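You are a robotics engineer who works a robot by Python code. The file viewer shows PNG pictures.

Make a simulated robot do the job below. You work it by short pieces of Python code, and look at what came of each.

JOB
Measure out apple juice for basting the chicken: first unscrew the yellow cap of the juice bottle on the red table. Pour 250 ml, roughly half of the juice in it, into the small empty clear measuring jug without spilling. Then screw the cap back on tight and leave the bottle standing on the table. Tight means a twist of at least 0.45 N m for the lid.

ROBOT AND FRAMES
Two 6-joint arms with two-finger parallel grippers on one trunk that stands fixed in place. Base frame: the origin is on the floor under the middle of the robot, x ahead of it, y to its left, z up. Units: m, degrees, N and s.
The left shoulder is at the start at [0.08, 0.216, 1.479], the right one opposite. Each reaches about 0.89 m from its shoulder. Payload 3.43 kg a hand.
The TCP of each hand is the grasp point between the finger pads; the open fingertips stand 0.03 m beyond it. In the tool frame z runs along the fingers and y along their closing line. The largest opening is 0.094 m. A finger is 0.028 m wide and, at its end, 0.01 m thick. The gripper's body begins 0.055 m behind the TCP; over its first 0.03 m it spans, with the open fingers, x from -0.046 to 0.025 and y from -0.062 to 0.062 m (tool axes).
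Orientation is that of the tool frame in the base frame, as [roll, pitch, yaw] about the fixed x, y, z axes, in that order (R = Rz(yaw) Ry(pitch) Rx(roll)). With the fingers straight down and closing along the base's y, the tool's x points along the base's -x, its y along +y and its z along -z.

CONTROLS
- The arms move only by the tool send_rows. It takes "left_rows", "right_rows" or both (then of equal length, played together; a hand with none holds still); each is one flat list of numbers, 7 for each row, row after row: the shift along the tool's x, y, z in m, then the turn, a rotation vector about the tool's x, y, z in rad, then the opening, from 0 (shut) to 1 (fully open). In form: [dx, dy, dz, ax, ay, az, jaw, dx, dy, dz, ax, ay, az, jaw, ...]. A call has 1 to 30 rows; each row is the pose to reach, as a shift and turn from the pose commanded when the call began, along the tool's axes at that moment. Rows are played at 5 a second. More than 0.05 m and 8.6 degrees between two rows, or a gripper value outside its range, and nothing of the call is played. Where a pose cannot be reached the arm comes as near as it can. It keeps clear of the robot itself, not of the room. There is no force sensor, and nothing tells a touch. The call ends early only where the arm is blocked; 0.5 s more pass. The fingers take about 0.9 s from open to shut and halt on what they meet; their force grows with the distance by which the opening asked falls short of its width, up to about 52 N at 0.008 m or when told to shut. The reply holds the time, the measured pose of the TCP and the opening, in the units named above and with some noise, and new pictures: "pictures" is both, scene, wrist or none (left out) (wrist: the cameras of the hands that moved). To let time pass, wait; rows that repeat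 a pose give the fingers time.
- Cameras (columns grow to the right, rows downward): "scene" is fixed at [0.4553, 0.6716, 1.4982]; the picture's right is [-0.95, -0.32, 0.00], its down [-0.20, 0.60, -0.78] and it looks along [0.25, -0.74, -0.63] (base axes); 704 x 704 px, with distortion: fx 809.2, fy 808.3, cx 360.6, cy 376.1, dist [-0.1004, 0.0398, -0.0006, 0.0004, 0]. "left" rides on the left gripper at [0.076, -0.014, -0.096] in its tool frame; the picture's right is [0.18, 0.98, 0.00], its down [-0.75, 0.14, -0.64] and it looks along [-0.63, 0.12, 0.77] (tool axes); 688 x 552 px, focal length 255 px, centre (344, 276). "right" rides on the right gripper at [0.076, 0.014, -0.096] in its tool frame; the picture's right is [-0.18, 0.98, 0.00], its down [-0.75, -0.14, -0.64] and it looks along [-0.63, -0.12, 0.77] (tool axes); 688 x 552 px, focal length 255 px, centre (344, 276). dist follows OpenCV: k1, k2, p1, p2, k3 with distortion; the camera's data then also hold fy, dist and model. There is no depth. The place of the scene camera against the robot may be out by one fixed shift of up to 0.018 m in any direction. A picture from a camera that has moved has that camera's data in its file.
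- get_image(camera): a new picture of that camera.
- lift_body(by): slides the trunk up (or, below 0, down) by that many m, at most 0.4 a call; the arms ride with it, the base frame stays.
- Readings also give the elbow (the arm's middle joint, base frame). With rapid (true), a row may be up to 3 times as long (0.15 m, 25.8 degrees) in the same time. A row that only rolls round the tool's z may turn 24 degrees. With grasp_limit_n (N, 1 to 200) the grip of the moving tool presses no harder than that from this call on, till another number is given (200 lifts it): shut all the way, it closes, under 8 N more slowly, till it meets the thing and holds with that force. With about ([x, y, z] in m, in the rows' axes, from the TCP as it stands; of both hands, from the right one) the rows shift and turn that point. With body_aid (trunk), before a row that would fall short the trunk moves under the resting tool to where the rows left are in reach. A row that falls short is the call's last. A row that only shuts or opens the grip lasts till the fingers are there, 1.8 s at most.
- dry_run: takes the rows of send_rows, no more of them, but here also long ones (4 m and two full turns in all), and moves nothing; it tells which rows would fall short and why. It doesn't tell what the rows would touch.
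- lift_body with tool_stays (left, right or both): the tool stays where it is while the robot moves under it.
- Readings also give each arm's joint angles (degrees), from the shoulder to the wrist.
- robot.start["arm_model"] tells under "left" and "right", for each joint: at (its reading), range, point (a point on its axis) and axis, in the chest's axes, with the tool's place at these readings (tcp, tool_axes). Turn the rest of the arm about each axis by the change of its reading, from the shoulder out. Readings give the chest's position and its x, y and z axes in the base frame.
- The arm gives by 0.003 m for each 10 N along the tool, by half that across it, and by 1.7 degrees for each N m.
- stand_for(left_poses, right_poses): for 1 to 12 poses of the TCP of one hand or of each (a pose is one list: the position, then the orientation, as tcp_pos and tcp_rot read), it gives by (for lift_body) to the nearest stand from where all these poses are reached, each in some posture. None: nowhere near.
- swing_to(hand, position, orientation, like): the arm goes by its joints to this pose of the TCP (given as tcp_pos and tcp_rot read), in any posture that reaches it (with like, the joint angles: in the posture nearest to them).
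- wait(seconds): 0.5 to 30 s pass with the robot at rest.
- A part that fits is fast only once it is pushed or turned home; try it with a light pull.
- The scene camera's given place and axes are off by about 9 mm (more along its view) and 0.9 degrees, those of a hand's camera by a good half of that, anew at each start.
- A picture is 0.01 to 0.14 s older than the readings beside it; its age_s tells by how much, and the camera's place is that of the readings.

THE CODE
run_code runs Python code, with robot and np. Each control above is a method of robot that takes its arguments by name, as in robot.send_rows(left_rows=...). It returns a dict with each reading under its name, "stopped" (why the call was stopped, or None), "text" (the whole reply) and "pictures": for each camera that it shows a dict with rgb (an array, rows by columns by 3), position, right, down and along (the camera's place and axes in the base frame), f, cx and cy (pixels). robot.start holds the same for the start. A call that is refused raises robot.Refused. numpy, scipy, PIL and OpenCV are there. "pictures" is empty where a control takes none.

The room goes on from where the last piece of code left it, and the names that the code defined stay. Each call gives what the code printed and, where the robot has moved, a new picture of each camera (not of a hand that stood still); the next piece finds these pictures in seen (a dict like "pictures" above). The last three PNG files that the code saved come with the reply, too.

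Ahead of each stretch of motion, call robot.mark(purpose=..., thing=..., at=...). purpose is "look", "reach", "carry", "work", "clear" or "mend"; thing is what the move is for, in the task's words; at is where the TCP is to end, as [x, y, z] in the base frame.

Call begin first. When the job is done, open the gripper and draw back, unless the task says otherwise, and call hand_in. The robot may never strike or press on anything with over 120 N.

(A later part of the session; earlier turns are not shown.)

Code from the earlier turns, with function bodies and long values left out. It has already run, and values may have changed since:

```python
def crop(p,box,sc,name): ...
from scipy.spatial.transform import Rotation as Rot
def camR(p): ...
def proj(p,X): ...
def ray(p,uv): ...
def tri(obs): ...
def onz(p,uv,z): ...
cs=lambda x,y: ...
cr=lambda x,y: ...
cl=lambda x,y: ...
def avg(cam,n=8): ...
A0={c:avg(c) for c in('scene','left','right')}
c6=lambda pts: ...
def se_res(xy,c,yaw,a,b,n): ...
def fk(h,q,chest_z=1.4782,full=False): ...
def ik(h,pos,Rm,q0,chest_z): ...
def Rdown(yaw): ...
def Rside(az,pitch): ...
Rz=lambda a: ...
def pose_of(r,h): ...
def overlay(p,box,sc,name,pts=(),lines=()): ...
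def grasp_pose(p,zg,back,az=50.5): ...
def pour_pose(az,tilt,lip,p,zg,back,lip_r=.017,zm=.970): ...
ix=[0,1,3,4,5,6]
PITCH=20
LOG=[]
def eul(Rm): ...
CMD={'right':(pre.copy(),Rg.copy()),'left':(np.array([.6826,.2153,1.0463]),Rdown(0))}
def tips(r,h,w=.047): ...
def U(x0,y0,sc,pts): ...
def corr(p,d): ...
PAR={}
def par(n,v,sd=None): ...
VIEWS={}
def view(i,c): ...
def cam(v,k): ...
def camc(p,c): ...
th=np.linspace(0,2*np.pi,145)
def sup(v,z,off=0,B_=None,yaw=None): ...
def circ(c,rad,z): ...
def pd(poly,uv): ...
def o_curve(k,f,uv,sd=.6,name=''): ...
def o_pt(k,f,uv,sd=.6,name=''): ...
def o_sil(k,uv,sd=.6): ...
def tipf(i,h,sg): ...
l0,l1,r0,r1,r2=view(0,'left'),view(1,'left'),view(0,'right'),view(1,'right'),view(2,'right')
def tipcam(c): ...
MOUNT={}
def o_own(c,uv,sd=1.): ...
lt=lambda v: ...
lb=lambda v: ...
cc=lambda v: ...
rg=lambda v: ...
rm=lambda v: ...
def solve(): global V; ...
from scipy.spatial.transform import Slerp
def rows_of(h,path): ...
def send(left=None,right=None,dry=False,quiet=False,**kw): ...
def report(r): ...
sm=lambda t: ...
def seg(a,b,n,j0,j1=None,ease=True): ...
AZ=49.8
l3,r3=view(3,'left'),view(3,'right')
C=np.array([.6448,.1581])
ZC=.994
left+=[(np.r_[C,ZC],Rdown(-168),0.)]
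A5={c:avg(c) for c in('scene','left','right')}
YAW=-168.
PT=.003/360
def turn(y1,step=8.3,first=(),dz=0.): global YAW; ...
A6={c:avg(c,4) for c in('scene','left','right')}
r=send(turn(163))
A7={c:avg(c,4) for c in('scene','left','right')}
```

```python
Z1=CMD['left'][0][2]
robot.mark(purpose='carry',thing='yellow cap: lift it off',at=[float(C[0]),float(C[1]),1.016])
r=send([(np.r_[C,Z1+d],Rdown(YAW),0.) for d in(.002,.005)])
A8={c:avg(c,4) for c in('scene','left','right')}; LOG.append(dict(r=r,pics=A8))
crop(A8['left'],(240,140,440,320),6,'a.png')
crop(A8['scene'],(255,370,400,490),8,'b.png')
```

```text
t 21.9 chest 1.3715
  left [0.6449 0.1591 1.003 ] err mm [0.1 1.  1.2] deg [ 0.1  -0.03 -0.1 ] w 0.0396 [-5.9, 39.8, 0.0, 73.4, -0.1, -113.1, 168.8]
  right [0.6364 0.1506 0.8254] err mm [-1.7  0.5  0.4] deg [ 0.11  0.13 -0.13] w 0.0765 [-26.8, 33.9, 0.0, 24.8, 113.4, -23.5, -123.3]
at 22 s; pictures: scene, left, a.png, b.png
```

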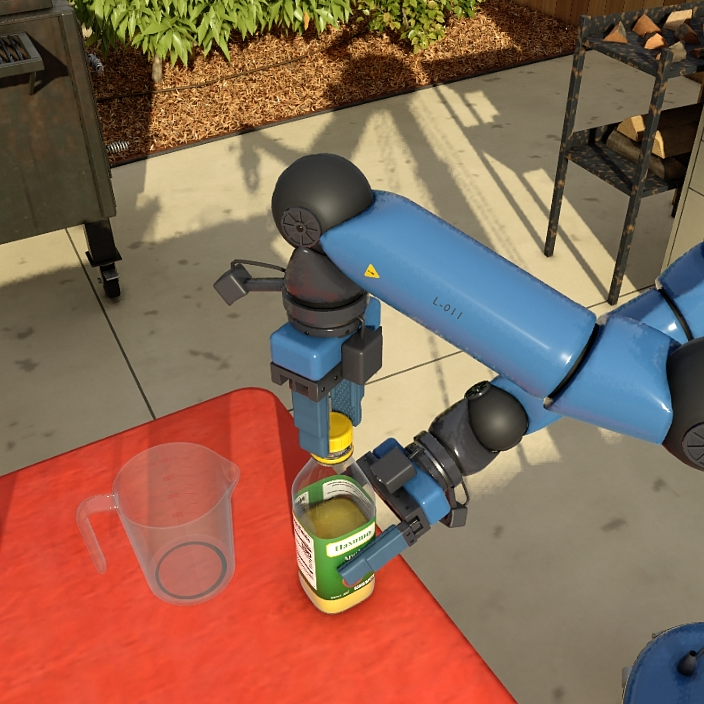

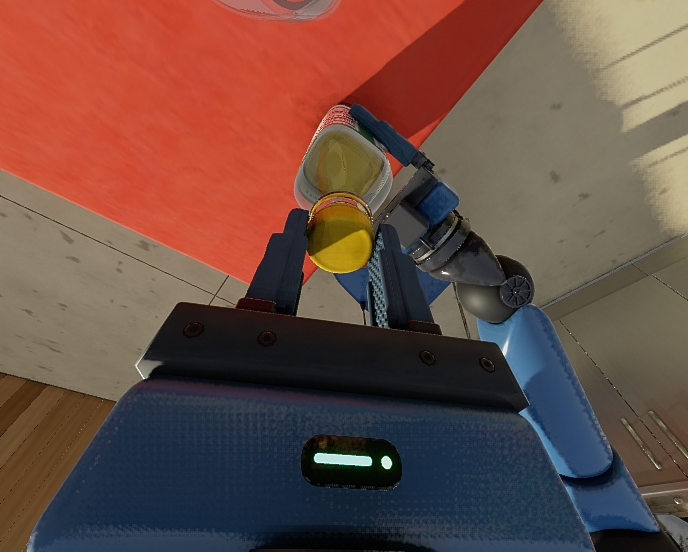

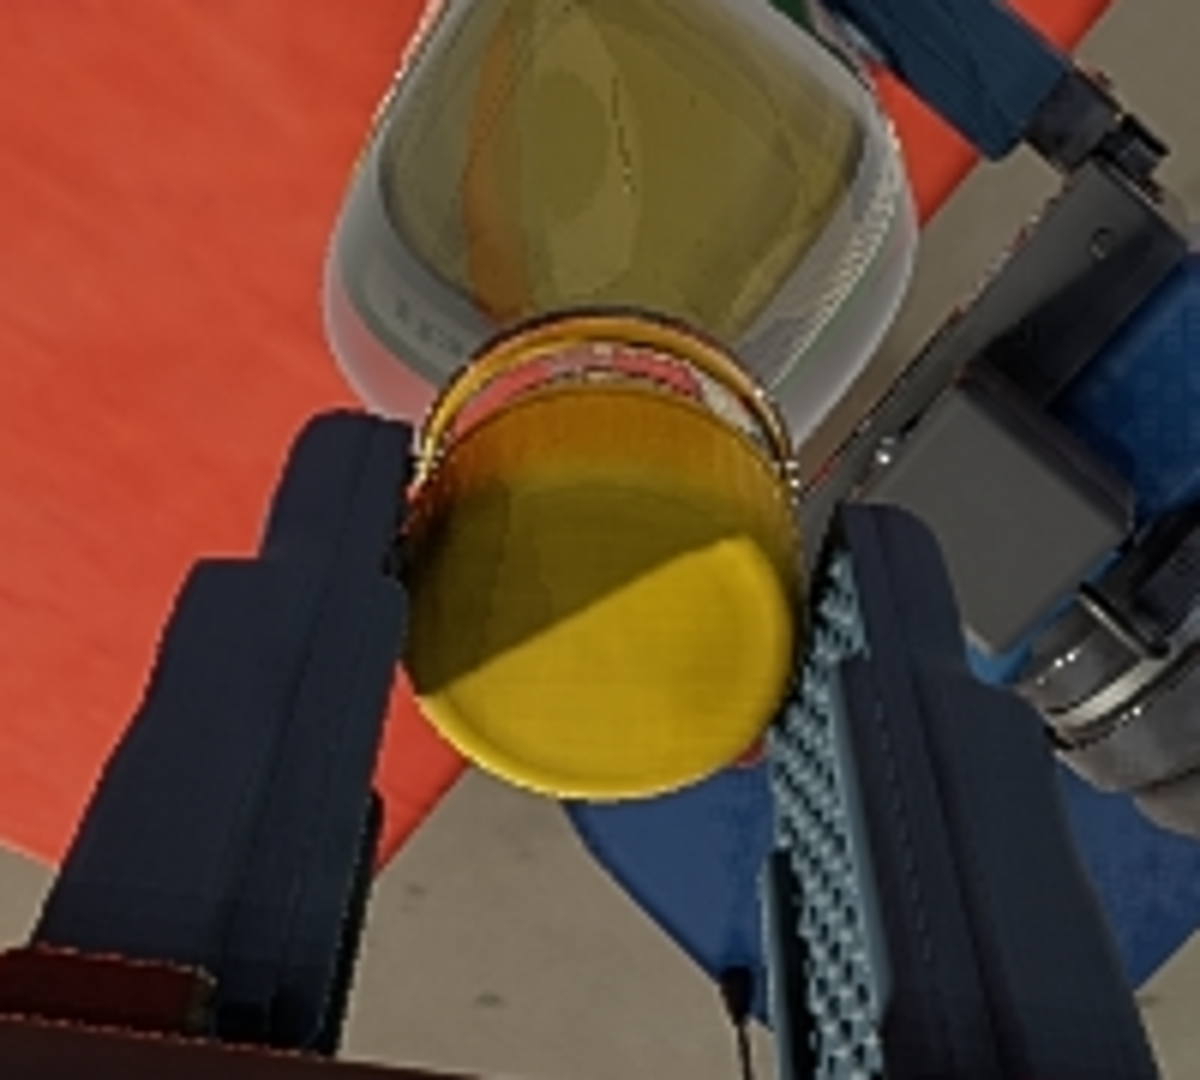

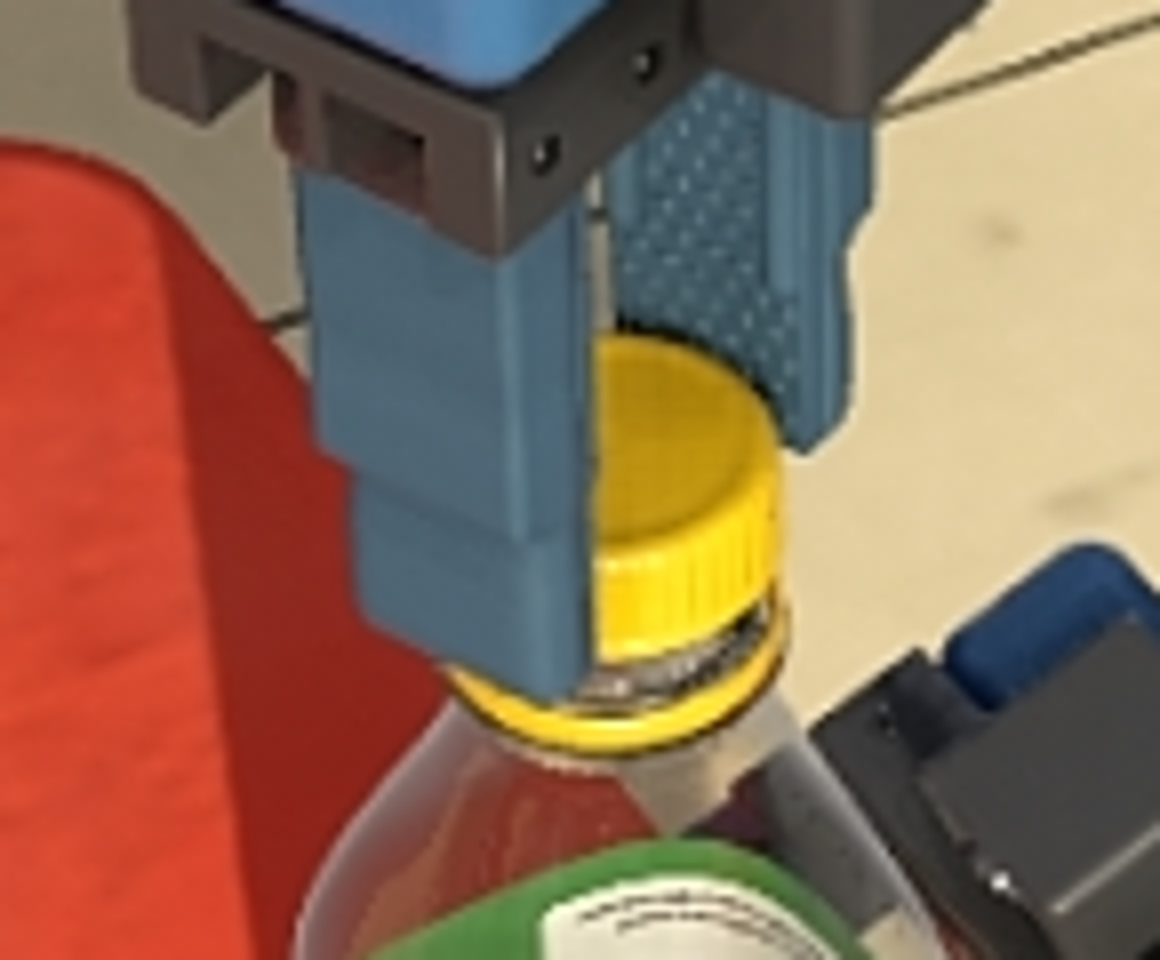

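```python
o_curve(r3,lb,U(170,20,4,[(222,630),(300,607),(450,573),(650,530),(800,502),(880,498)]),name='lb')
o_sil(r3,U(170,20,4,[(150,400),(218,632),(290,850),(400,1215),(895,350),(915,505),(950,900),(975,1170)]))
for k in VIEWS:
    if k in PAR: PAR[k]=(PAR[k][0],np.array([.0009]*3+[.002]*3))
solve()
Sc=camc(A0['scene'],'scene'); R2=cam(V,r2)
def axis_hit(p,uv,c):
    d=ray(p,uv); o=p['position']; t=((c-o[:2])@d[:2])/(d[:2]@d[:2]); X=o+t*d; return X[2],np.linalg.norm(X[:2]-c)
print('profile')
for uv in U(130,0,3,[(548,785),(553,815),(565,845),(590,878),(620,910),(645,940),(792,760),(792,800),(785,840),(770,880),(755,915),(752,935)]): print(np.round(axis_hit(R2,uv,V['B']),4))
liq=U(275,405,6,[(200,622),(260,590),(330,562),(380,556),(440,572),(500,620),(545,685)])
for z in(.835,.84,.845,.85): print(z,np.round(pd(proj(Sc,sup(V,z,-.001)),liq),1))
# jug marks on its wall
def jr(z): return .0475+(V['rim'][0]-.0475)*(z-.742)/(V['rim'][1]-.742)
for name,xy in(('1000',(780,199)),('875',(820,258)),('750',(805,320)),('625',(843,382)),('500',(828,444)),('375',(866,514)),('250',(855,579))):
    uv=U(70,430,7,[xy])[0]; zs=np.linspace(.74,.9,1601); X=np.array([onz(Sc,uv,z) for z in zs[::10]]); e=np.linalg.norm(X[:,:2]-V['J'],axis=1)-jr(zs[::10])
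    i=np.where(np.diff(np.sign(e)))[0][0]; print(name,np.interp(0,[e[i+1],e[i]],[zs[::10][i+1],zs[::10][i]]),np.degrees(np.arctan2(*(X[i,:2]-V['J'])[::-1])))
overlay(Sc,(70,430,250,615),7,'a.png',lines=[circ(V['J'],jr(z),z) for z in(.742,.776)]+[rm(V)])
overlay(R2,(190,30,420,350),4,'b.png',lines=[circ(V['J'],jr(z),z) for z in(.742,.776)]+[rm(V)])
```

```text
scene [ 0.0053 -0.0022  0.0096 -0.0139  0.0105  0.0154] +- [0.0022 0.0016 0.0024 0.0022 0.003  0.0025]
left [ 0.0019  0.0009 -0.0078 -0.0025 -0.0025 -0.0084] +- [0.0005 0.0006 0.001  0.0024 0.0025 0.0031]
right [ 0.0039 -0.0013 -0.0053  0.0049 -0.0041 -0.001 ] +- [0.0005 0.0005 0.0009 0.0023 0.0028 0.0019]
B [0.6449 0.1581] +- [0.0004 0.0005]
yaw [0.8666] +- [0.0122]
ab [0.0378 0.0373] +- [0.0002 0.0002]
n [3.2521] +- [0.0848]
zl [0.7701 0.8731] +- [0.0007 0.0006]
zc [0.9772] +- [0.0007]
J [0.8091 0.189 ] +- [0.0007 0.0007]
ring [0.0383 0.7399] +- [0.0002 0.0013]
rim [0.0584 0.8846] +- [0.0003 0.0009]
tip [0.0141 0.0477 0.0297] +- [0.0002 0.0003 0.0005]
{'tipscene0': 0.6, 'ownright': 0.4, 'ownleft': 0.7, 'ltscene0': 0.8, 'lbscene0': 1.1, 'ltright2': 0.6, 'lbright2': 0.2, 'ltright1': 1.2, 'lbright1': 0.6, 'ltright0': 0.7, 'silright2': 1.0, 'silright1': 0.6, 'silscene0': 0.3, 'capscene0': 0.5, 'capleft0': 0.1, 'capleft1': 0.4, 'capright0': 0.6, 'ringscene0': 0.9, 'ringleft1': 0.5, 'ringright1': 0.4, 'ringright0': 0.6, 'rimscene0': 0.5, 'rimleft1': 1.4, 'rimright1': 0.8, 'capleft3': 0.9, 'ringleft3': 0.7, 'lbright3': 0.7, 'silright3': 0.6}
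profile
[0.8797 0.0385]
[0.8895 0.039 ]
[0.9001 0.0374]
[0.9133 0.0318]
[0.9271 0.0243]
[0.9401 0.0181]
[0.885  0.0376]
[0.8979 0.0362]
[0.9112 0.0326]
[0.9249 0.0263]
[0.9372 0.0199]
[0.9446 0.018 ]
0.835 [ 2.4  2.9  3.   2.5  1.3  0.5 -0.8]
0.84 [-0.4  0.1 -0.  -0.6 -1.5 -1.6 -2.7]
0.845 [-3.3 -2.9 -3.  -3.8 -4.3 -3.6 -4.5]
0.85 [-6.2 -5.8 -6.1 -6.9 -7.  -5.6 -6.2]
1000 0.8626931767553258 -70.62885463507068
875 0.8504657512571644 -75.41538671559616
750 0.8372436018962728 -71.17573630049489
625 0.823954172585293 -75.49364637021121
500 0.8102272817198968 -71.17613400484808
375 0.7946311841053344 -75.60912147726978
250 0.7796501335837742 -71.3845661064586
at 22 s; pictures: a.png, b.png
```

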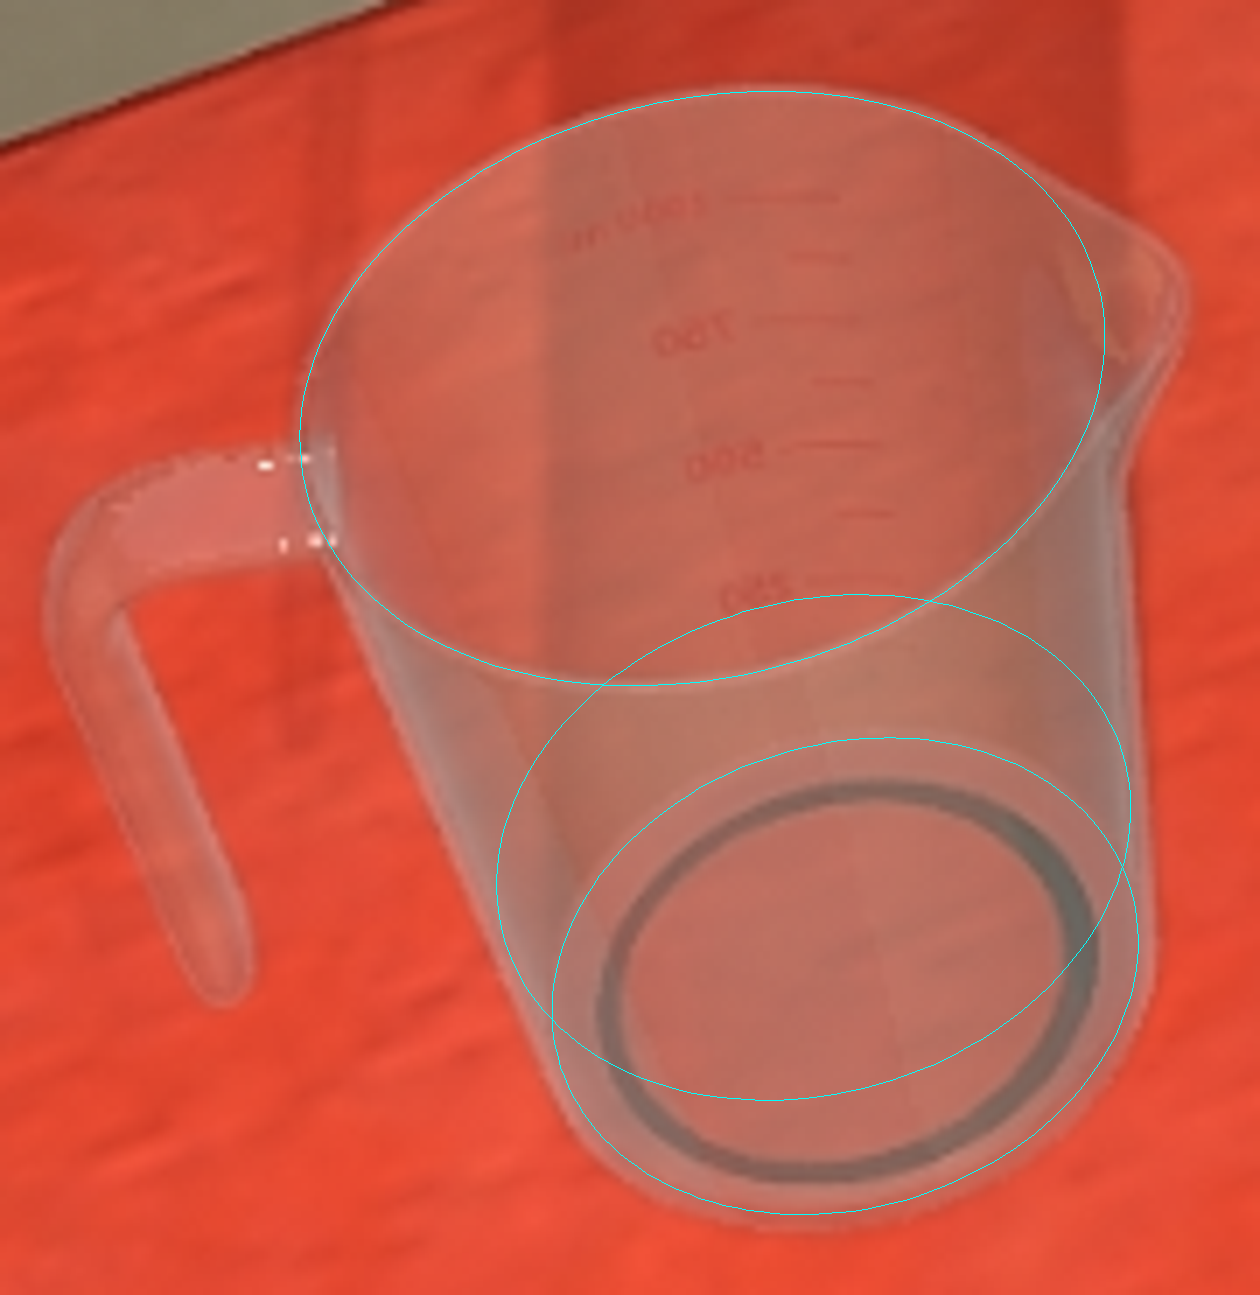

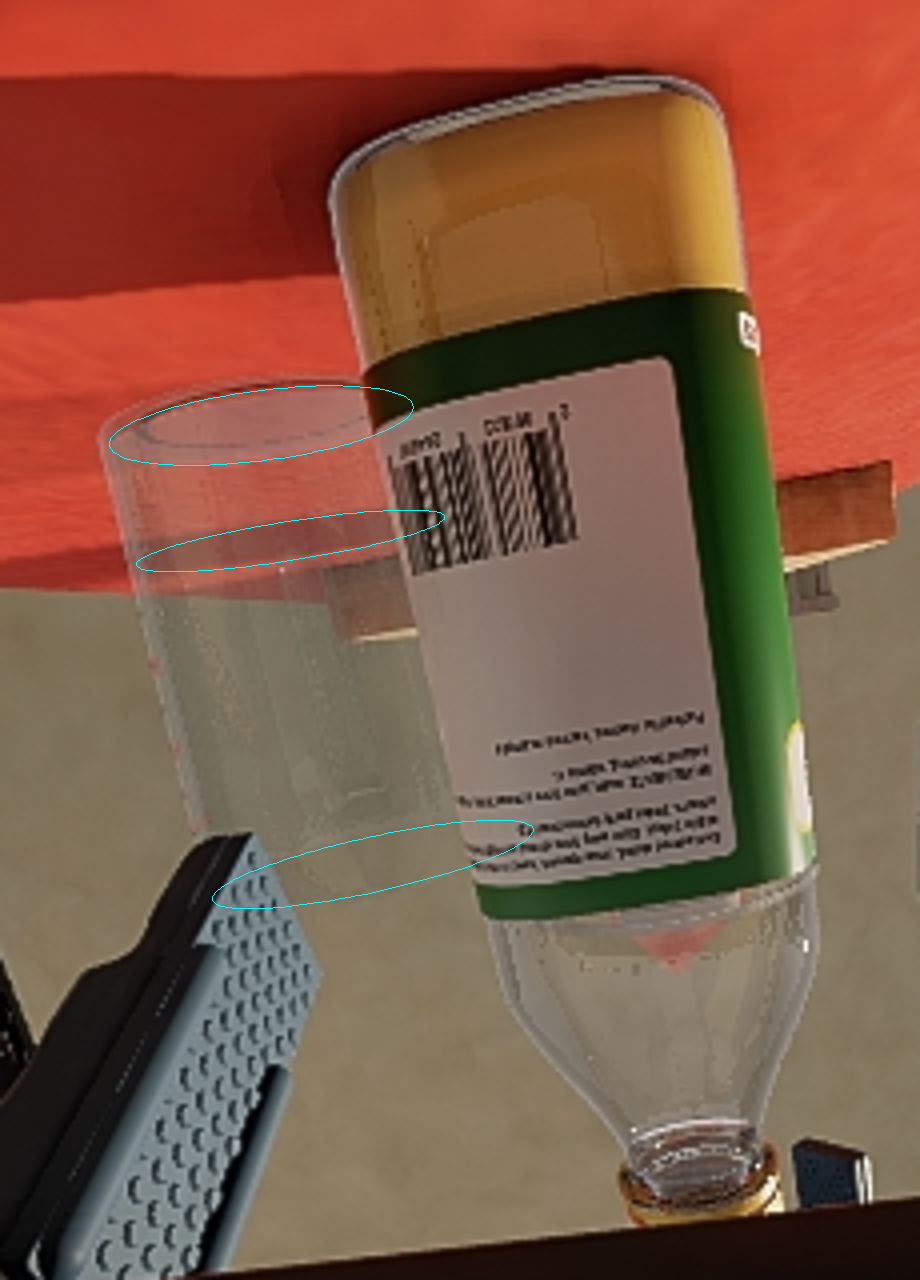

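```python
J=V['J'].copy(); ZR=.885; ZT=.740; ZM=.9755
PZ=[.740,.743,.750,.890,.900,.912,.926,.939,.946,.954,.955,.961,.9615,ZM]; PW=[.028,.033,.038,.038,.0365,.0322,.0255,.019,.017,.017,.021,.021,.018,.0175]
def nexp(z): return np.interp(z,[.89,.94],[3.3,2])
g=np.arange(-.038,.0381,.001); zz=np.arange(.7455,ZM,.001)
X,Y,Z=np.meshgrid(g+.0003,g+.0003,zz,indexing='ij'); W=np.where(Z>.946,.0155,np.interp(Z,PZ,PW)-.001); N=nexp(Z)
ins=(np.abs(X)/W)**N+(np.abs(Y)/W)**N<1; VY,VZ=Y[ins],Z[ins]
print('cap',ins.sum()/1000,'fill',(VZ<.839).sum()/1000)
def keep(t,h=0): t=np.radians(t); return ((-(VY-.0155)*np.sin(t)+(VZ-ZM)*np.cos(t))<h).sum()/1000
for t in range(70,96,2): print(t,keep(t),keep(t,.002),keep(t,.005))
# bottle surface in the right tool frame
pg,Rg=CMD['right']; pg=pg.copy()
surf=[]
for z in np.r_[np.arange(.74,.975,.004),ZM]:
    w=np.interp(z,PZ,PW); n=nexp(z); t=th[::3]; rr=w*(np.abs(np.cos(t))**n+np.abs(np.sin(t))**n)**(-1/n)
    surf.append(np.c_[C[0]+rr*np.cos(t+np.radians(AZ)),C[1]+rr*np.sin(t+np.radians(AZ)),np.full_like(t,z)])
SURF=(np.vstack(surf)-pg)@Rg
def box(x,y,z): 
    return np.array([[a,b,c] for a in np.linspace(*x,5) for b in np.linspace(*y,9) for c in np.linspace(*z,6)])
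GRIP=np.vstack([box((-.016,.016),(-.058,.058),(-.055,.03)),box((-.046,.025),(-.066,.066),(-.13,-.055)),box((.06,.105),(-.005,.035),(-.125,-.085))])
d0=np.array([-np.sin(np.radians(AZ)),np.cos(np.radians(AZ)),0])
LIP=(np.r_[C,ZM]+.0155*d0-pg)@Rg; print('lip in tool',LIP)
def jug_clear(P):
    q=P[:,:2]-J; ang=np.degrees(np.arctan2(q[:,1],q[:,0])); da=(ang+151+180)%360-180
    rad=np.linalg.norm(q,axis=1)-(np.interp(P[:,2],[.74,ZR],[.050,.060])+.011*np.exp(-(da/16)**2)*np.clip((P[:,2]-.85)/.035,0,1))
    return np.where(P[:,2]>ZR,np.hypot(rad,P[:,2]-ZR),rad).min()
def clear(p,Rm): 
    Pb=p+SURF@Rm.T; Pg=p+GRIP@Rm.T; return round(jug_clear(Pb),3),round(jug_clear(Pg),3),round(min(Pb[:,2].min(),Pg[:,2].min())-ZT,3)
def ppose(az,tilt,lip):
    a=np.array([np.cos(np.radians(az)),np.sin(np.radians(az)),0]); Rm=Rot.from_rotvec(-a*np.radians(tilt)).as_matrix()@Rside(az,PITCH)
    return np.array(lip)-Rm@LIP,Rm
PAZ=8; dd=np.array([-np.sin(np.radians(PAZ)),np.cos(np.radians(PAZ))])
for tilt in(60,70,75,80,85,90):
    print(tilt,[(h,clear(*ppose(PAZ,tilt,[*(J-.02*dd),ZR+h]))[0]) for h in(.02,.025,.03,.035,.04)])
```

```text
cap 891.215 fill 461.292
70 780.275 795.403 816.711
72 753.333 770.851 795.511
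74 719.444 739.734 768.345
76 674.903 699.711 732.873
78 617.468 644.942 685.142
80 552.548 580.7 623.672
82 485.767 514.4 557.838
84 418.911 447.528 491.075
86 352.904 381.155 424.251
88 287.346 315.201 357.964
90 218.511 245.588 287.802
92 159.596 185.758 226.943
94 100.121 124.481 163.781
lip in tool [-0.145   0.0156 -0.0417]
60 [(0.02, np.float64(-0.011)), (0.025, np.float64(-0.006)), (0.03, np.float64(-0.003)), (0.035, np.float64(-0.001)), (0.04, np.float64(0.002))]
70 [(0.02, np.float64(-0.001)), (0.025, np.float64(0.002)), (0.03, np.float64(0.005)), (0.035, np.float64(0.008)), (0.04, np.float64(0.012))]
75 [(0.02, np.float64(0.002)), (0.025, np.float64(0.005)), (0.03, np.float64(0.009)), (0.035, np.float64(0.013)), (0.04, np.float64(0.017))]
80 [(0.02, np.float64(0.006)), (0.025, np.float64(0.009)), (0.03, np.float64(0.014)), (0.035, np.float64(0.018)), (0.04, np.float64(0.022))]
85 [(0.02, np.float64(0.009)), (0.025, np.float64(0.014)), (0.03, np.float64(0.018)), (0.035, np.float64(0.022)), (0.04, np.float64(0.026))]
90 [(0.02, np.float64(0.013)), (0.025, np.float64(0.018)), (0.03, np.float64(0.022)), (0.035, np.float64(0.027)), (0.04, np.float64(0.031))]
at 22 s; pictures: none, as the robot has not moved
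```

```python
CZ0=1.3715; DROP=.185; CZ1=CZ0-DROP
def roll(a): return Rot.from_euler('z',a,degrees=True).as_matrix()
def mountcam(p,Rm,c='left'):
    m=MOUNT[c]; q=dict(m); q['position']=p+Rm@m['position']
    for k in('right','down','along'): q[k]=Rm@m[k]
    return camc(q,c)
for az,pit,pos in((-25,15,(.61,.33,.85)),(-15,20,(.61,.32,.85))):
  for ro in(180,150,120):
    Rm=Rside(az,pit)@roll(-ro)
    q,e=ik('left',np.array(pos),Rm,[25,10,0,90,40,-50,140],CZ1); cm=mountcam(np.array(pos),Rm)
    print(az,pit,ro,q[ix],e,cm['position'],proj(cm,[[*J,.78],[*J,.885],[*J,.74]]).round(0).tolist(),'scene',proj(Sc,[pos,cm['position']]).round(0).tolist())
def carry_path(n=26,t_end=70):
    p0=pg+[0,0,.04]; p1,_=ppose(PAZ,t_end,[*(J-.025*dd),ZR+.037]); pc=np.array([.70,.01,.885]); out=[]
    for i in range(1,n+1):
        s=sm(i/n); az=AZ+(PAZ-AZ)*s; tilt=t_end*(.35*s+.65*s*s)
        out.append(((1-s)**2*p0+2*s*(1-s)*pc+s*s*p1,ppose(az,tilt,[0,0,0])[1],0.))
    return out
cp=carry_path(); q,e=ik('right',pg+[0,0,.04],Rg,[-26,20,0,70,40,-30,-50],CZ1); print(q[ix],e); prev=(pg+[0,0,.04],Rg)
for p,Rm,_ in cp:
    q,e=ik('right',p,Rm,q,CZ1); print(p,q[ix],e,[float(v) for v in clear(p,Rm)],round(np.degrees(Rot.from_matrix(Rm@prev[1].T).magnitude()),1)); prev=(p,Rm)
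for tilt in(80,90,96): print(ik('right',*ppose(PAZ,tilt,[*(J-.02*dd),ZR+.028]),q,CZ1))
```

```text
-25 15 180 [ 29.5   8.6 100.5  61.4 -63.5 120.8] 0.0 [0.5441 0.3743 0.9543] [[377.0, 157.0], [408.0, 55.0], [369.0, 183.0]] scene [[307.0, 676.0], [364.0, 680.0]]
-25 15 150 [ 29.5   8.6 100.5  61.4 -63.5  90.8] 0.0 [0.5254 0.3369 0.9498] [[379.0, 137.0], [355.0, 27.0], [385.0, 165.0]] scene [[307.0, 676.0], [403.0, 646.0]]
-25 15 120 [ 29.5   8.6 100.5  61.4 -63.5  60.8] 0.0 [0.5052 0.3088 0.9258] [[372.0, 118.0], [297.0, 41.0], [393.0, 140.0]] scene [[307.0, 676.0], [436.0, 639.0]]
-15 20 180 [ 24.1   5.4 107.8  44.6 -57.6 136.6] 0.0 [0.5465 0.3498 0.9607] [[406.0, 151.0], [452.0, 42.0], [395.0, 177.0]] scene [[311.0, 666.0], [371.0, 646.0]]
-15 20 150 [ 24.1   5.4 107.8  44.6 -57.6 106.6] 0.0 [0.5342 0.3098 0.9564] [[404.0, 114.0], [388.0, -18.0], [407.0, 145.0]] scene [[311.0, 666.0], [401.0, 609.0]]
-15 20 120 [ 24.1   5.4 107.8  44.6 -57.6  76.6] 0.0 [0.5171 0.2792 0.933 ] [[382.0, 82.0], [301.0, -18.0], [404.0, 108.0]] scene [[311.0, 666.0], [431.0, 600.0]]
[-26.7  22.7  86.3  31.3 -45.1 -31.5] 0.0
[0.6387 0.1489 0.8652] [-26.6  22.6  86.5  31.1 -45.1 -31.4] 0.0 [0.06, 0.052, 0.04] 0.2
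[0.6402 0.1454 0.8657] [-26.4  22.5  86.8  30.6 -45.  -31.2] 0.0 [0.058, 0.052, 0.04] 0.6
[0.6428 0.14   0.8664] [-26.1  22.3  87.2  29.6 -44.9 -30.8] 0.0 [0.055, 0.053, 0.041] 1.0
[0.6463 0.1328 0.8675] [-25.7  22.   87.8  28.3 -44.7 -30.2] 0.0 [0.053, 0.055, 0.042] 1.4
[0.6507 0.1244 0.8687] [-25.2  21.8  88.3  26.7 -44.5 -29.6] 0.0 [0.05, 0.059, 0.042] 1.7
[0.656  0.1149 0.87  ] [-24.7  21.6  88.8  24.6 -44.1 -28.9] 0.0 [0.049, 0.063, 0.043] 2.1
[0.6621 0.1048 0.8715] [-24.2  21.5  89.2  22.1 -43.6 -28.1] 0.0 [0.049, 0.066, 0.044] 2.5
[0.6692 0.0943 0.873 ] [-23.8  21.5  89.5  19.1 -43.  -27.3] 0.0 [0.05, 0.068, 0.045] 2.8
[0.677  0.0839 0.8745] [-23.4  21.7  89.4  15.6 -42.2 -26.4] 0.0 [0.051, 0.068, 0.046] 3.2
[0.6856 0.0737 0.876 ] [-23.2  22.   89.1  11.6 -41.3 -25.3] 0.0 [0.051, 0.068, 0.047] 3.6
[0.6949 0.064  0.8775] [-23.1  22.5  88.4   7.  -40.4 -24.1] 0.0 [0.053, 0.066, 0.048] 3.9
[0.7048 0.055  0.8788] [-23.1  23.2  87.3   1.9 -39.3 -22.7] 0.0 [0.054, 0.063, 0.049] 4.3
[0.7152 0.0469 0.88  ] [-23.2  24.1  85.7  -3.9 -38.2 -21. ] 0.0 [0.054, 0.059, 0.051] 4.6
[0.726  0.0397 0.8811] [-23.4  25.3  83.7 -10.3 -37.2 -19. ] 0.0 [0.053, 0.057, 0.053] 4.8
[0.7371 0.0336 0.8821] [-23.7  26.7  81.1 -17.3 -36.2 -16.6] 0.0 [0.051, 0.055, 0.055] 5.0
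[0.7484 0.0286 0.8829] [-24.1  28.3  78.1 -24.8 -35.3 -13.9] 0.0 [0.048, 0.055, 0.058] 5.2
[0.7595 0.0246 0.8836] [-24.5  30.1  74.5 -32.6 -34.6 -10.7] 0.0 [0.043, 0.057, 0.061] 5.2
[0.7704 0.0216 0.8841] [-24.9  32.1  70.4 -40.6 -34.2  -7.2] 0.0 [0.038, 0.06, 0.064] 5.2
[0.7809 0.0195 0.8845] [-25.2  34.3  66.  -48.7 -34.1  -3.4] 0.0 [0.033, 0.065, 0.067] 5.0
[0.7907 0.0181 0.8848] [-25.6  36.7  61.1 -56.5 -34.2   0.5] 0.0 [0.029, 0.06, 0.071] 4.7
[0.7996 0.0174 0.885 ] [-25.9  39.1  56.1 -63.9 -34.6   4.4] 0.0 [0.025, 0.055, 0.074] 4.3
[0.8073 0.0171 0.8851] [-26.1  41.5  51.  -70.5 -35.2   8.2] 0.0 [0.021, 0.051, 0.077] 3.8
[0.8138 0.0171 0.8851] [-26.3  43.9  46.1 -76.2 -35.9  11.7] 0.0 [0.018, 0.048, 0.08] 3.2
[0.8186 0.0172 0.8852] [-26.4  45.9  41.8 -80.8 -36.6  14.7] 0.0 [0.016, 0.046, 0.082] 2.4
[0.8217 0.0174 0.8852] [-26.5  47.4  38.7 -83.8 -37.1  16.8] 0.0 [0.014, 0.045, 0.082] 1.5
[0.8227 0.0174 0.8852] [-26.6  47.9  37.5 -84.9 -37.3  17.6] 0.0 [0.013, 0.045, 0.082] 0.5
(array([-26.9,  48. ,   0. ,  38.3, -89.2, -38.6,  11.1]), 0.0)
(array([-27. ,  47.4,   0. ,  42. , -90.7, -39.1,   1. ]), 0.0)
(array([-27.2,  47.3,   0. ,  43.6, -92. , -39.1,  -4.7]), 0.0)
at 22 s; pictures: none, as the robot has not moved
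```

```python
Rpark=Rside(-25,15)@roll(-200); ppark=np.array([.61,.33,.85+DROP])
Rcap=Rdown(163)
def left_out():
    n=18; sl=Slerp([0,1],Rot.from_matrix([Rcap,Rpark])); out=[(np.r_[C,1.008],Rcap,0.),(np.r_[C,1.015],Rcap,0.)]
    for i in range(1,n+1):
        s=sm(i/n); p=np.r_[C,1.016]+(ppark-np.r_[C,1.016])*s; out.append((p,sl(s).as_matrix(),0.))
    return out
left=left_out(); q=np.array(r['left_joint angles'])
for p,Rm,_ in left[::2]:
    q,e=ik('left',p,Rm,q,CZ0); print(q[ix],e)
print(np.degrees(Rot.from_matrix(Rpark@Rcap.T).magnitude()))
right=[(pg,Rg,0.)]*13+seg((pg,Rg),(pg+[0,0,.04],Rg),7,0.)
d=send(left,right,dry=True)
if 'every row' in d['text']:
    robot.mark(purpose='carry',thing='yellow cap aside (left hand), juice bottle up (right hand)',at=[float(v) for v in ppark])
    r=send(left,right)
    A9={c:avg(c,4) for c in('scene','left','right')}; LOG.append(dict(r=r,pics=A9))
    crop(A9['scene'],(255,370,420,630),4,'b.png')
```

```text
[  -5.8   40.3   73.4   -0.  -113.7  168.8] 0.0
[  -5.5   40.3   75.     0.3 -114.6  168.8] 0.0
[  -3.6   37.2   80.7    2.7 -112.9  168.6] 0.0
[   0.    32.2   89.     7.4 -108.8  168.1] 0.0
[   5.2   26.3   97.2   14.3 -101.9  167. ] 0.0
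[ 11.3  20.3 102.9  22.9 -92.4 164.3] 0.0
[ 17.7  15.2 105.3  33.1 -82.1 159.6] 0.0
[ 23.2  11.5 104.7  44.1 -73.  153. ] 0.0
[ 27.2   9.5 102.6  54.2 -66.8 146.1] 0.0
[ 29.2   8.7 100.8  60.5 -63.9 141.5] 0.0
75.81432867059297
every row is in reach
t 26.9 chest 1.3713
  left [0.6105 0.3297 1.0351] err mm [ 0.5 -0.3  0.1] deg [ 0.08  0.14 -0.09] w 0.0396 [29.5, 8.5, 0.0, 101.1, 61.0, -63.9, 141.3]
  right [0.6386 0.1504 0.8634] err mm [ 0.5  0.3 -1.6] deg [-0.11  0.18 -0.11] w 0.0765 [-26.9, 25.7, 0.0, 47.7, 77.0, -21.8, -84.2]
at 27 s; pictures: scene, right, left, b.png
```

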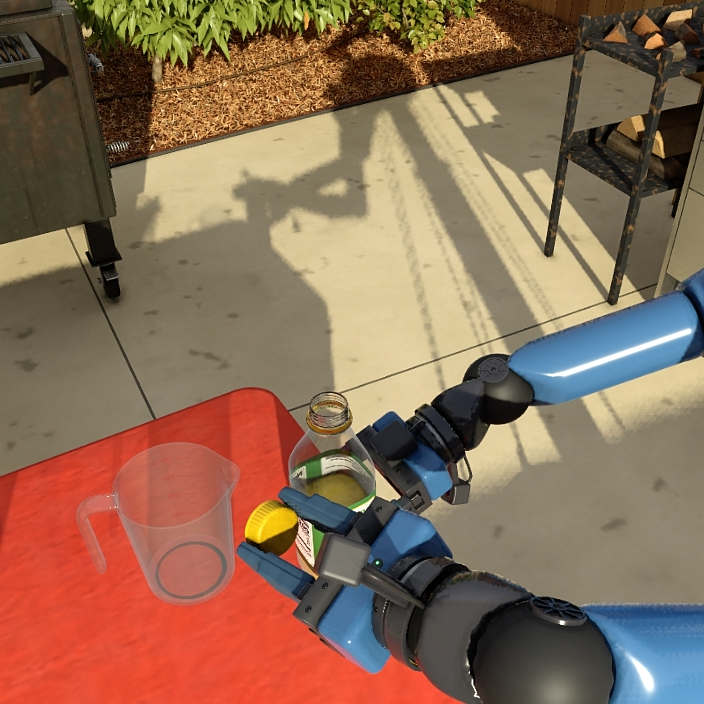

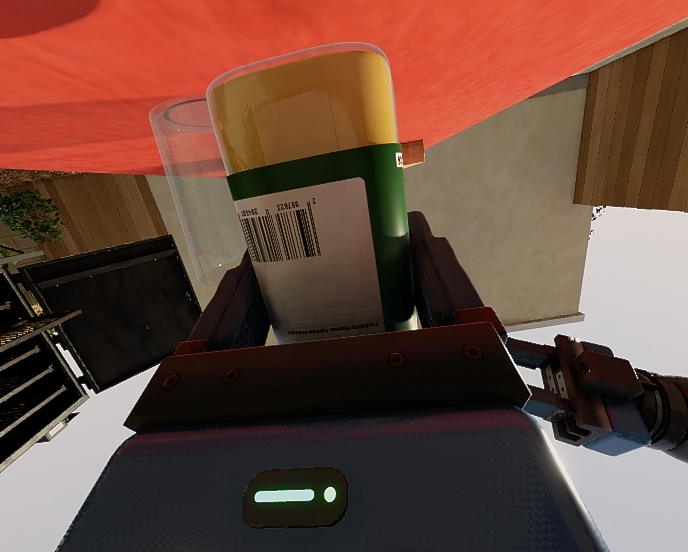

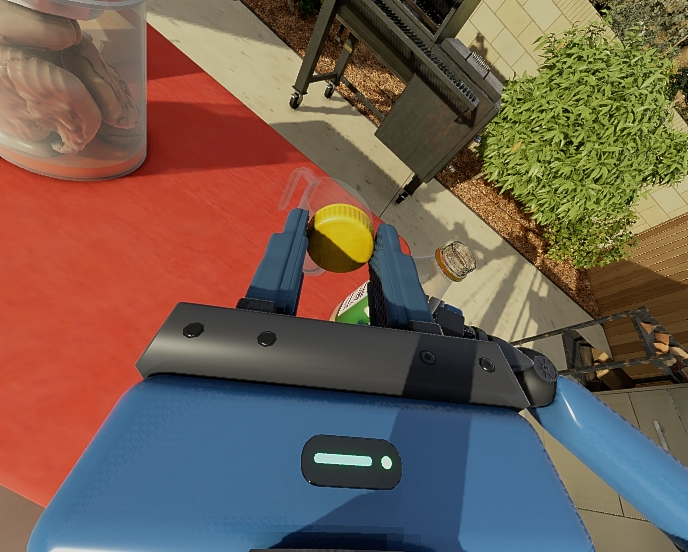

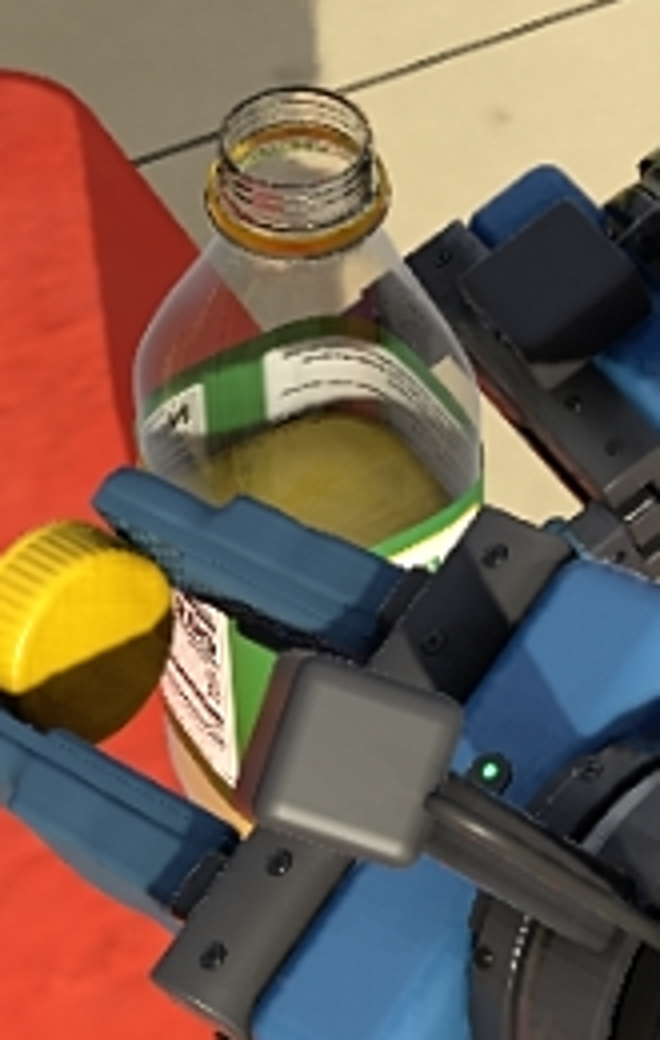

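```python
ppour,_=ppose(PAZ,70,[*(J-.025*dd),ZR+.037])
robot.mark(purpose='carry',thing='juice bottle to the measuring jug',at=[float(v) for v in ppour])
r=robot.lift_body(by=-DROP,tool_stays='right'); print(r['text'])
CMD['left']=(CMD['left'][0]-[0,0,DROP],CMD['left'][1]); report(r)
A10={c:avg(c,8) for c in('scene','left','right')}; LOG.append(dict(r=r,pics=A10))
crop(A10['left'],(290,20,490,220),6,'a.png')
```

```text
clock: 30.3
left_tcp_pos: [0.6106, 0.3304, 0.8504]
left_tcp_rot: [128.4, -65.1, 29.2]
left_gripper_width: 0.0396
left_joint angles: [29.5, 8.5, 0.0, 100.9, 61.1, -63.8, 141.1]
left_elbow: [0.1577, 0.2596, 0.8329]
right_tcp_pos: [0.637, 0.1507, 0.8658]
right_tcp_rot: [179.9, 69.8, -130.5]
right_gripper_width: 0.0765
right_joint angles: [-26.9, 22.5, 0.0, 86.6, 30.7, -45.1, -30.9]
right_elbow: [0.2336, -0.1383, 0.8677]
trunk travel left (down, up): [-0.518, 0.322]
chest position: [-0.0003, 0.0, 1.1874]
chest axes: [[1.0, 0.0, -0.0008], [0.0, 1.0, -0.0002], [0.0008, 0.0002, 1.0]]
t 30.3 chest 1.1874
  left [0.6106 0.3304 0.8504] err mm [0.6 0.4 0.4] deg [ 0.08  0.14 -0.09] w 0.0396 [29.5, 8.5, 0.0, 100.9, 61.1, -63.8, 141.1]
  right [0.637  0.1507 0.8658] err mm [-1.1  0.6  0.8] deg [-0.13  0.16 -0.21] w 0.0765 [-26.9, 22.5, 0.0, 86.6, 30.7, -45.1, -30.9]
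at 30 s; pictures: scene, left, a.png
```

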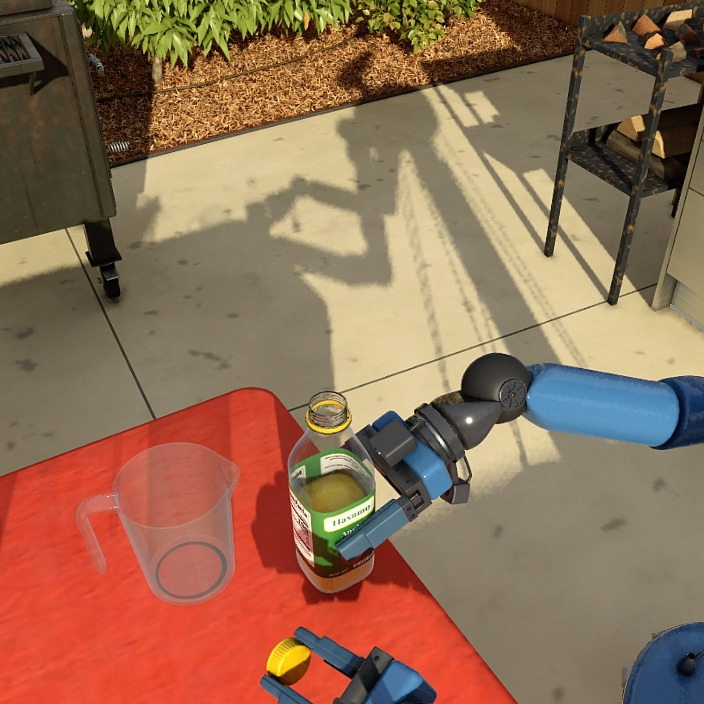

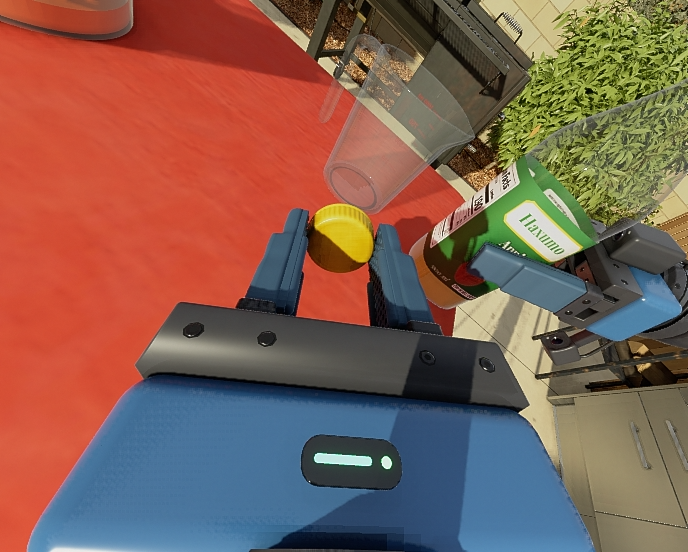

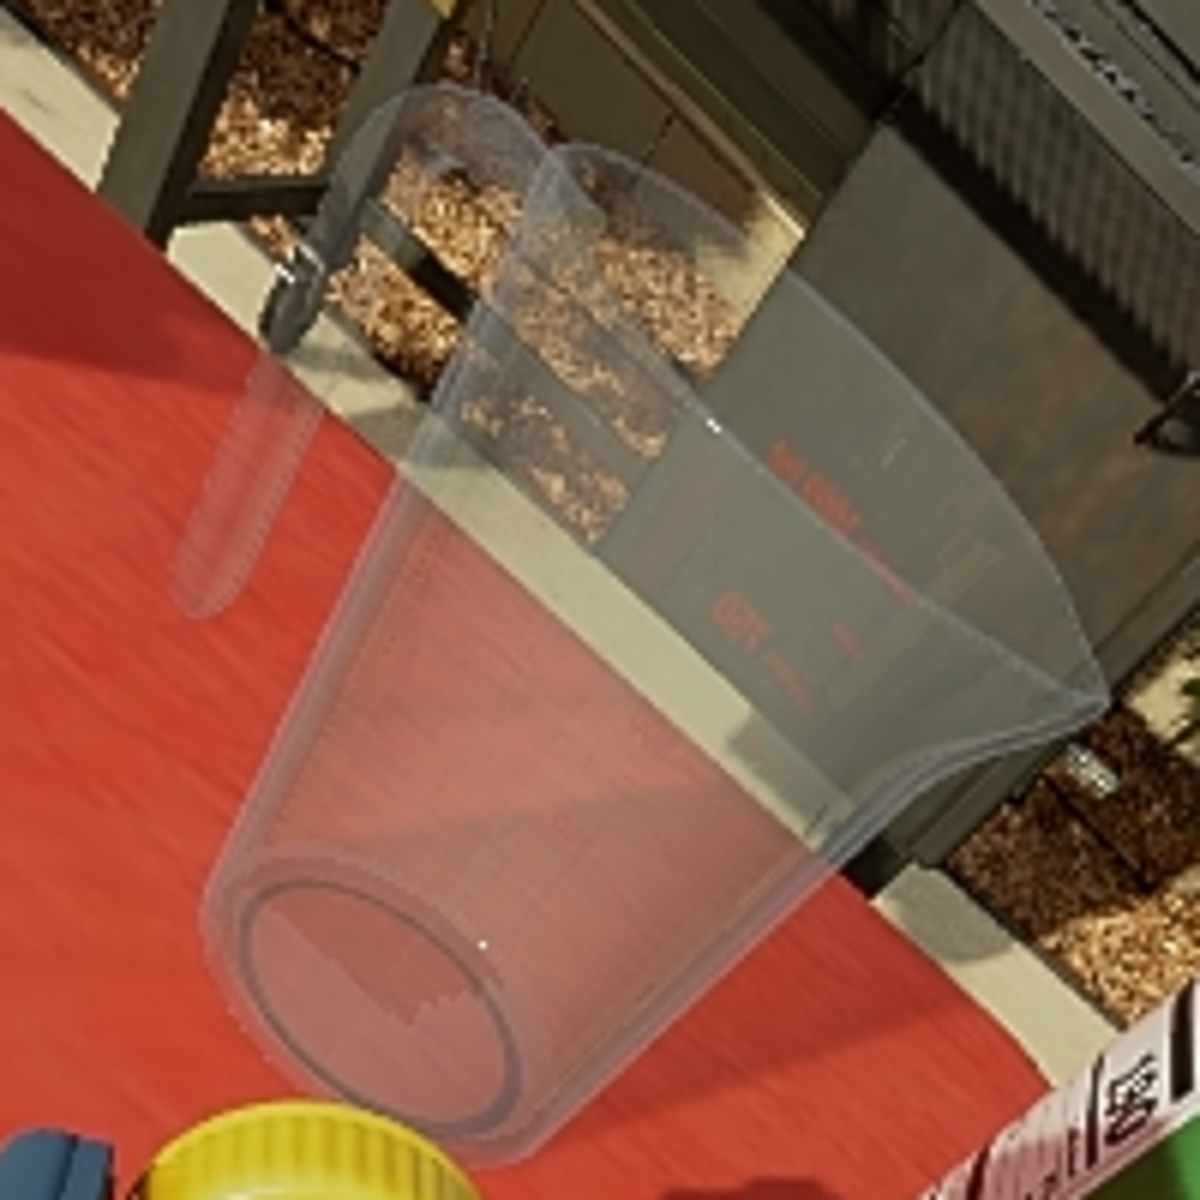

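```python
d=send(None,cp,dry=True)
if 'every row' in d['text']:
    robot.mark(purpose='carry',thing='juice bottle to the measuring jug',at=[float(v) for v in cp[-1][0]])
    r=send(None,cp)
    A11={c:avg(c,8) for c in('scene','left','right')}; LOG.append(dict(r=r,pics=A11))
    p,Rm=pose_of(r,'right'); mouth=p+((circ(C,.0165,ZM)-pg)@Rg)@Rm.T
    overlay(camc(A11['scene'],'scene'),(70,330,290,620),4,'a.png',lines=[mouth,rm(V)],pts=[p+Rm@LIP])
    overlay(camc(A11['left'],'left'),(310,0,610,220),4,'b.png',lines=[mouth,rm(V),rg(V)],pts=[p+Rm@LIP])
```

```text
every row is in reach
t 36.6 chest 1.1874
  left [0.6105 0.3302 0.8504] err mm [0.5 0.2 0.4] deg [ 0.1   0.27 -0.01] w 0.0396 [29.5, 8.4, 0.0, 101.0, 61.1, -63.9, 141.2]
  right [0.8234 0.0178 0.886 ] err mm [0.7 0.4 0.8] deg [ 0.05 -0.01  0.07] w 0.0765 [-26.6, 47.4, 0.0, 38.7, -84.3, -37.4, 16.8]
at 37 s; pictures: scene, right, a.png, b.png
```

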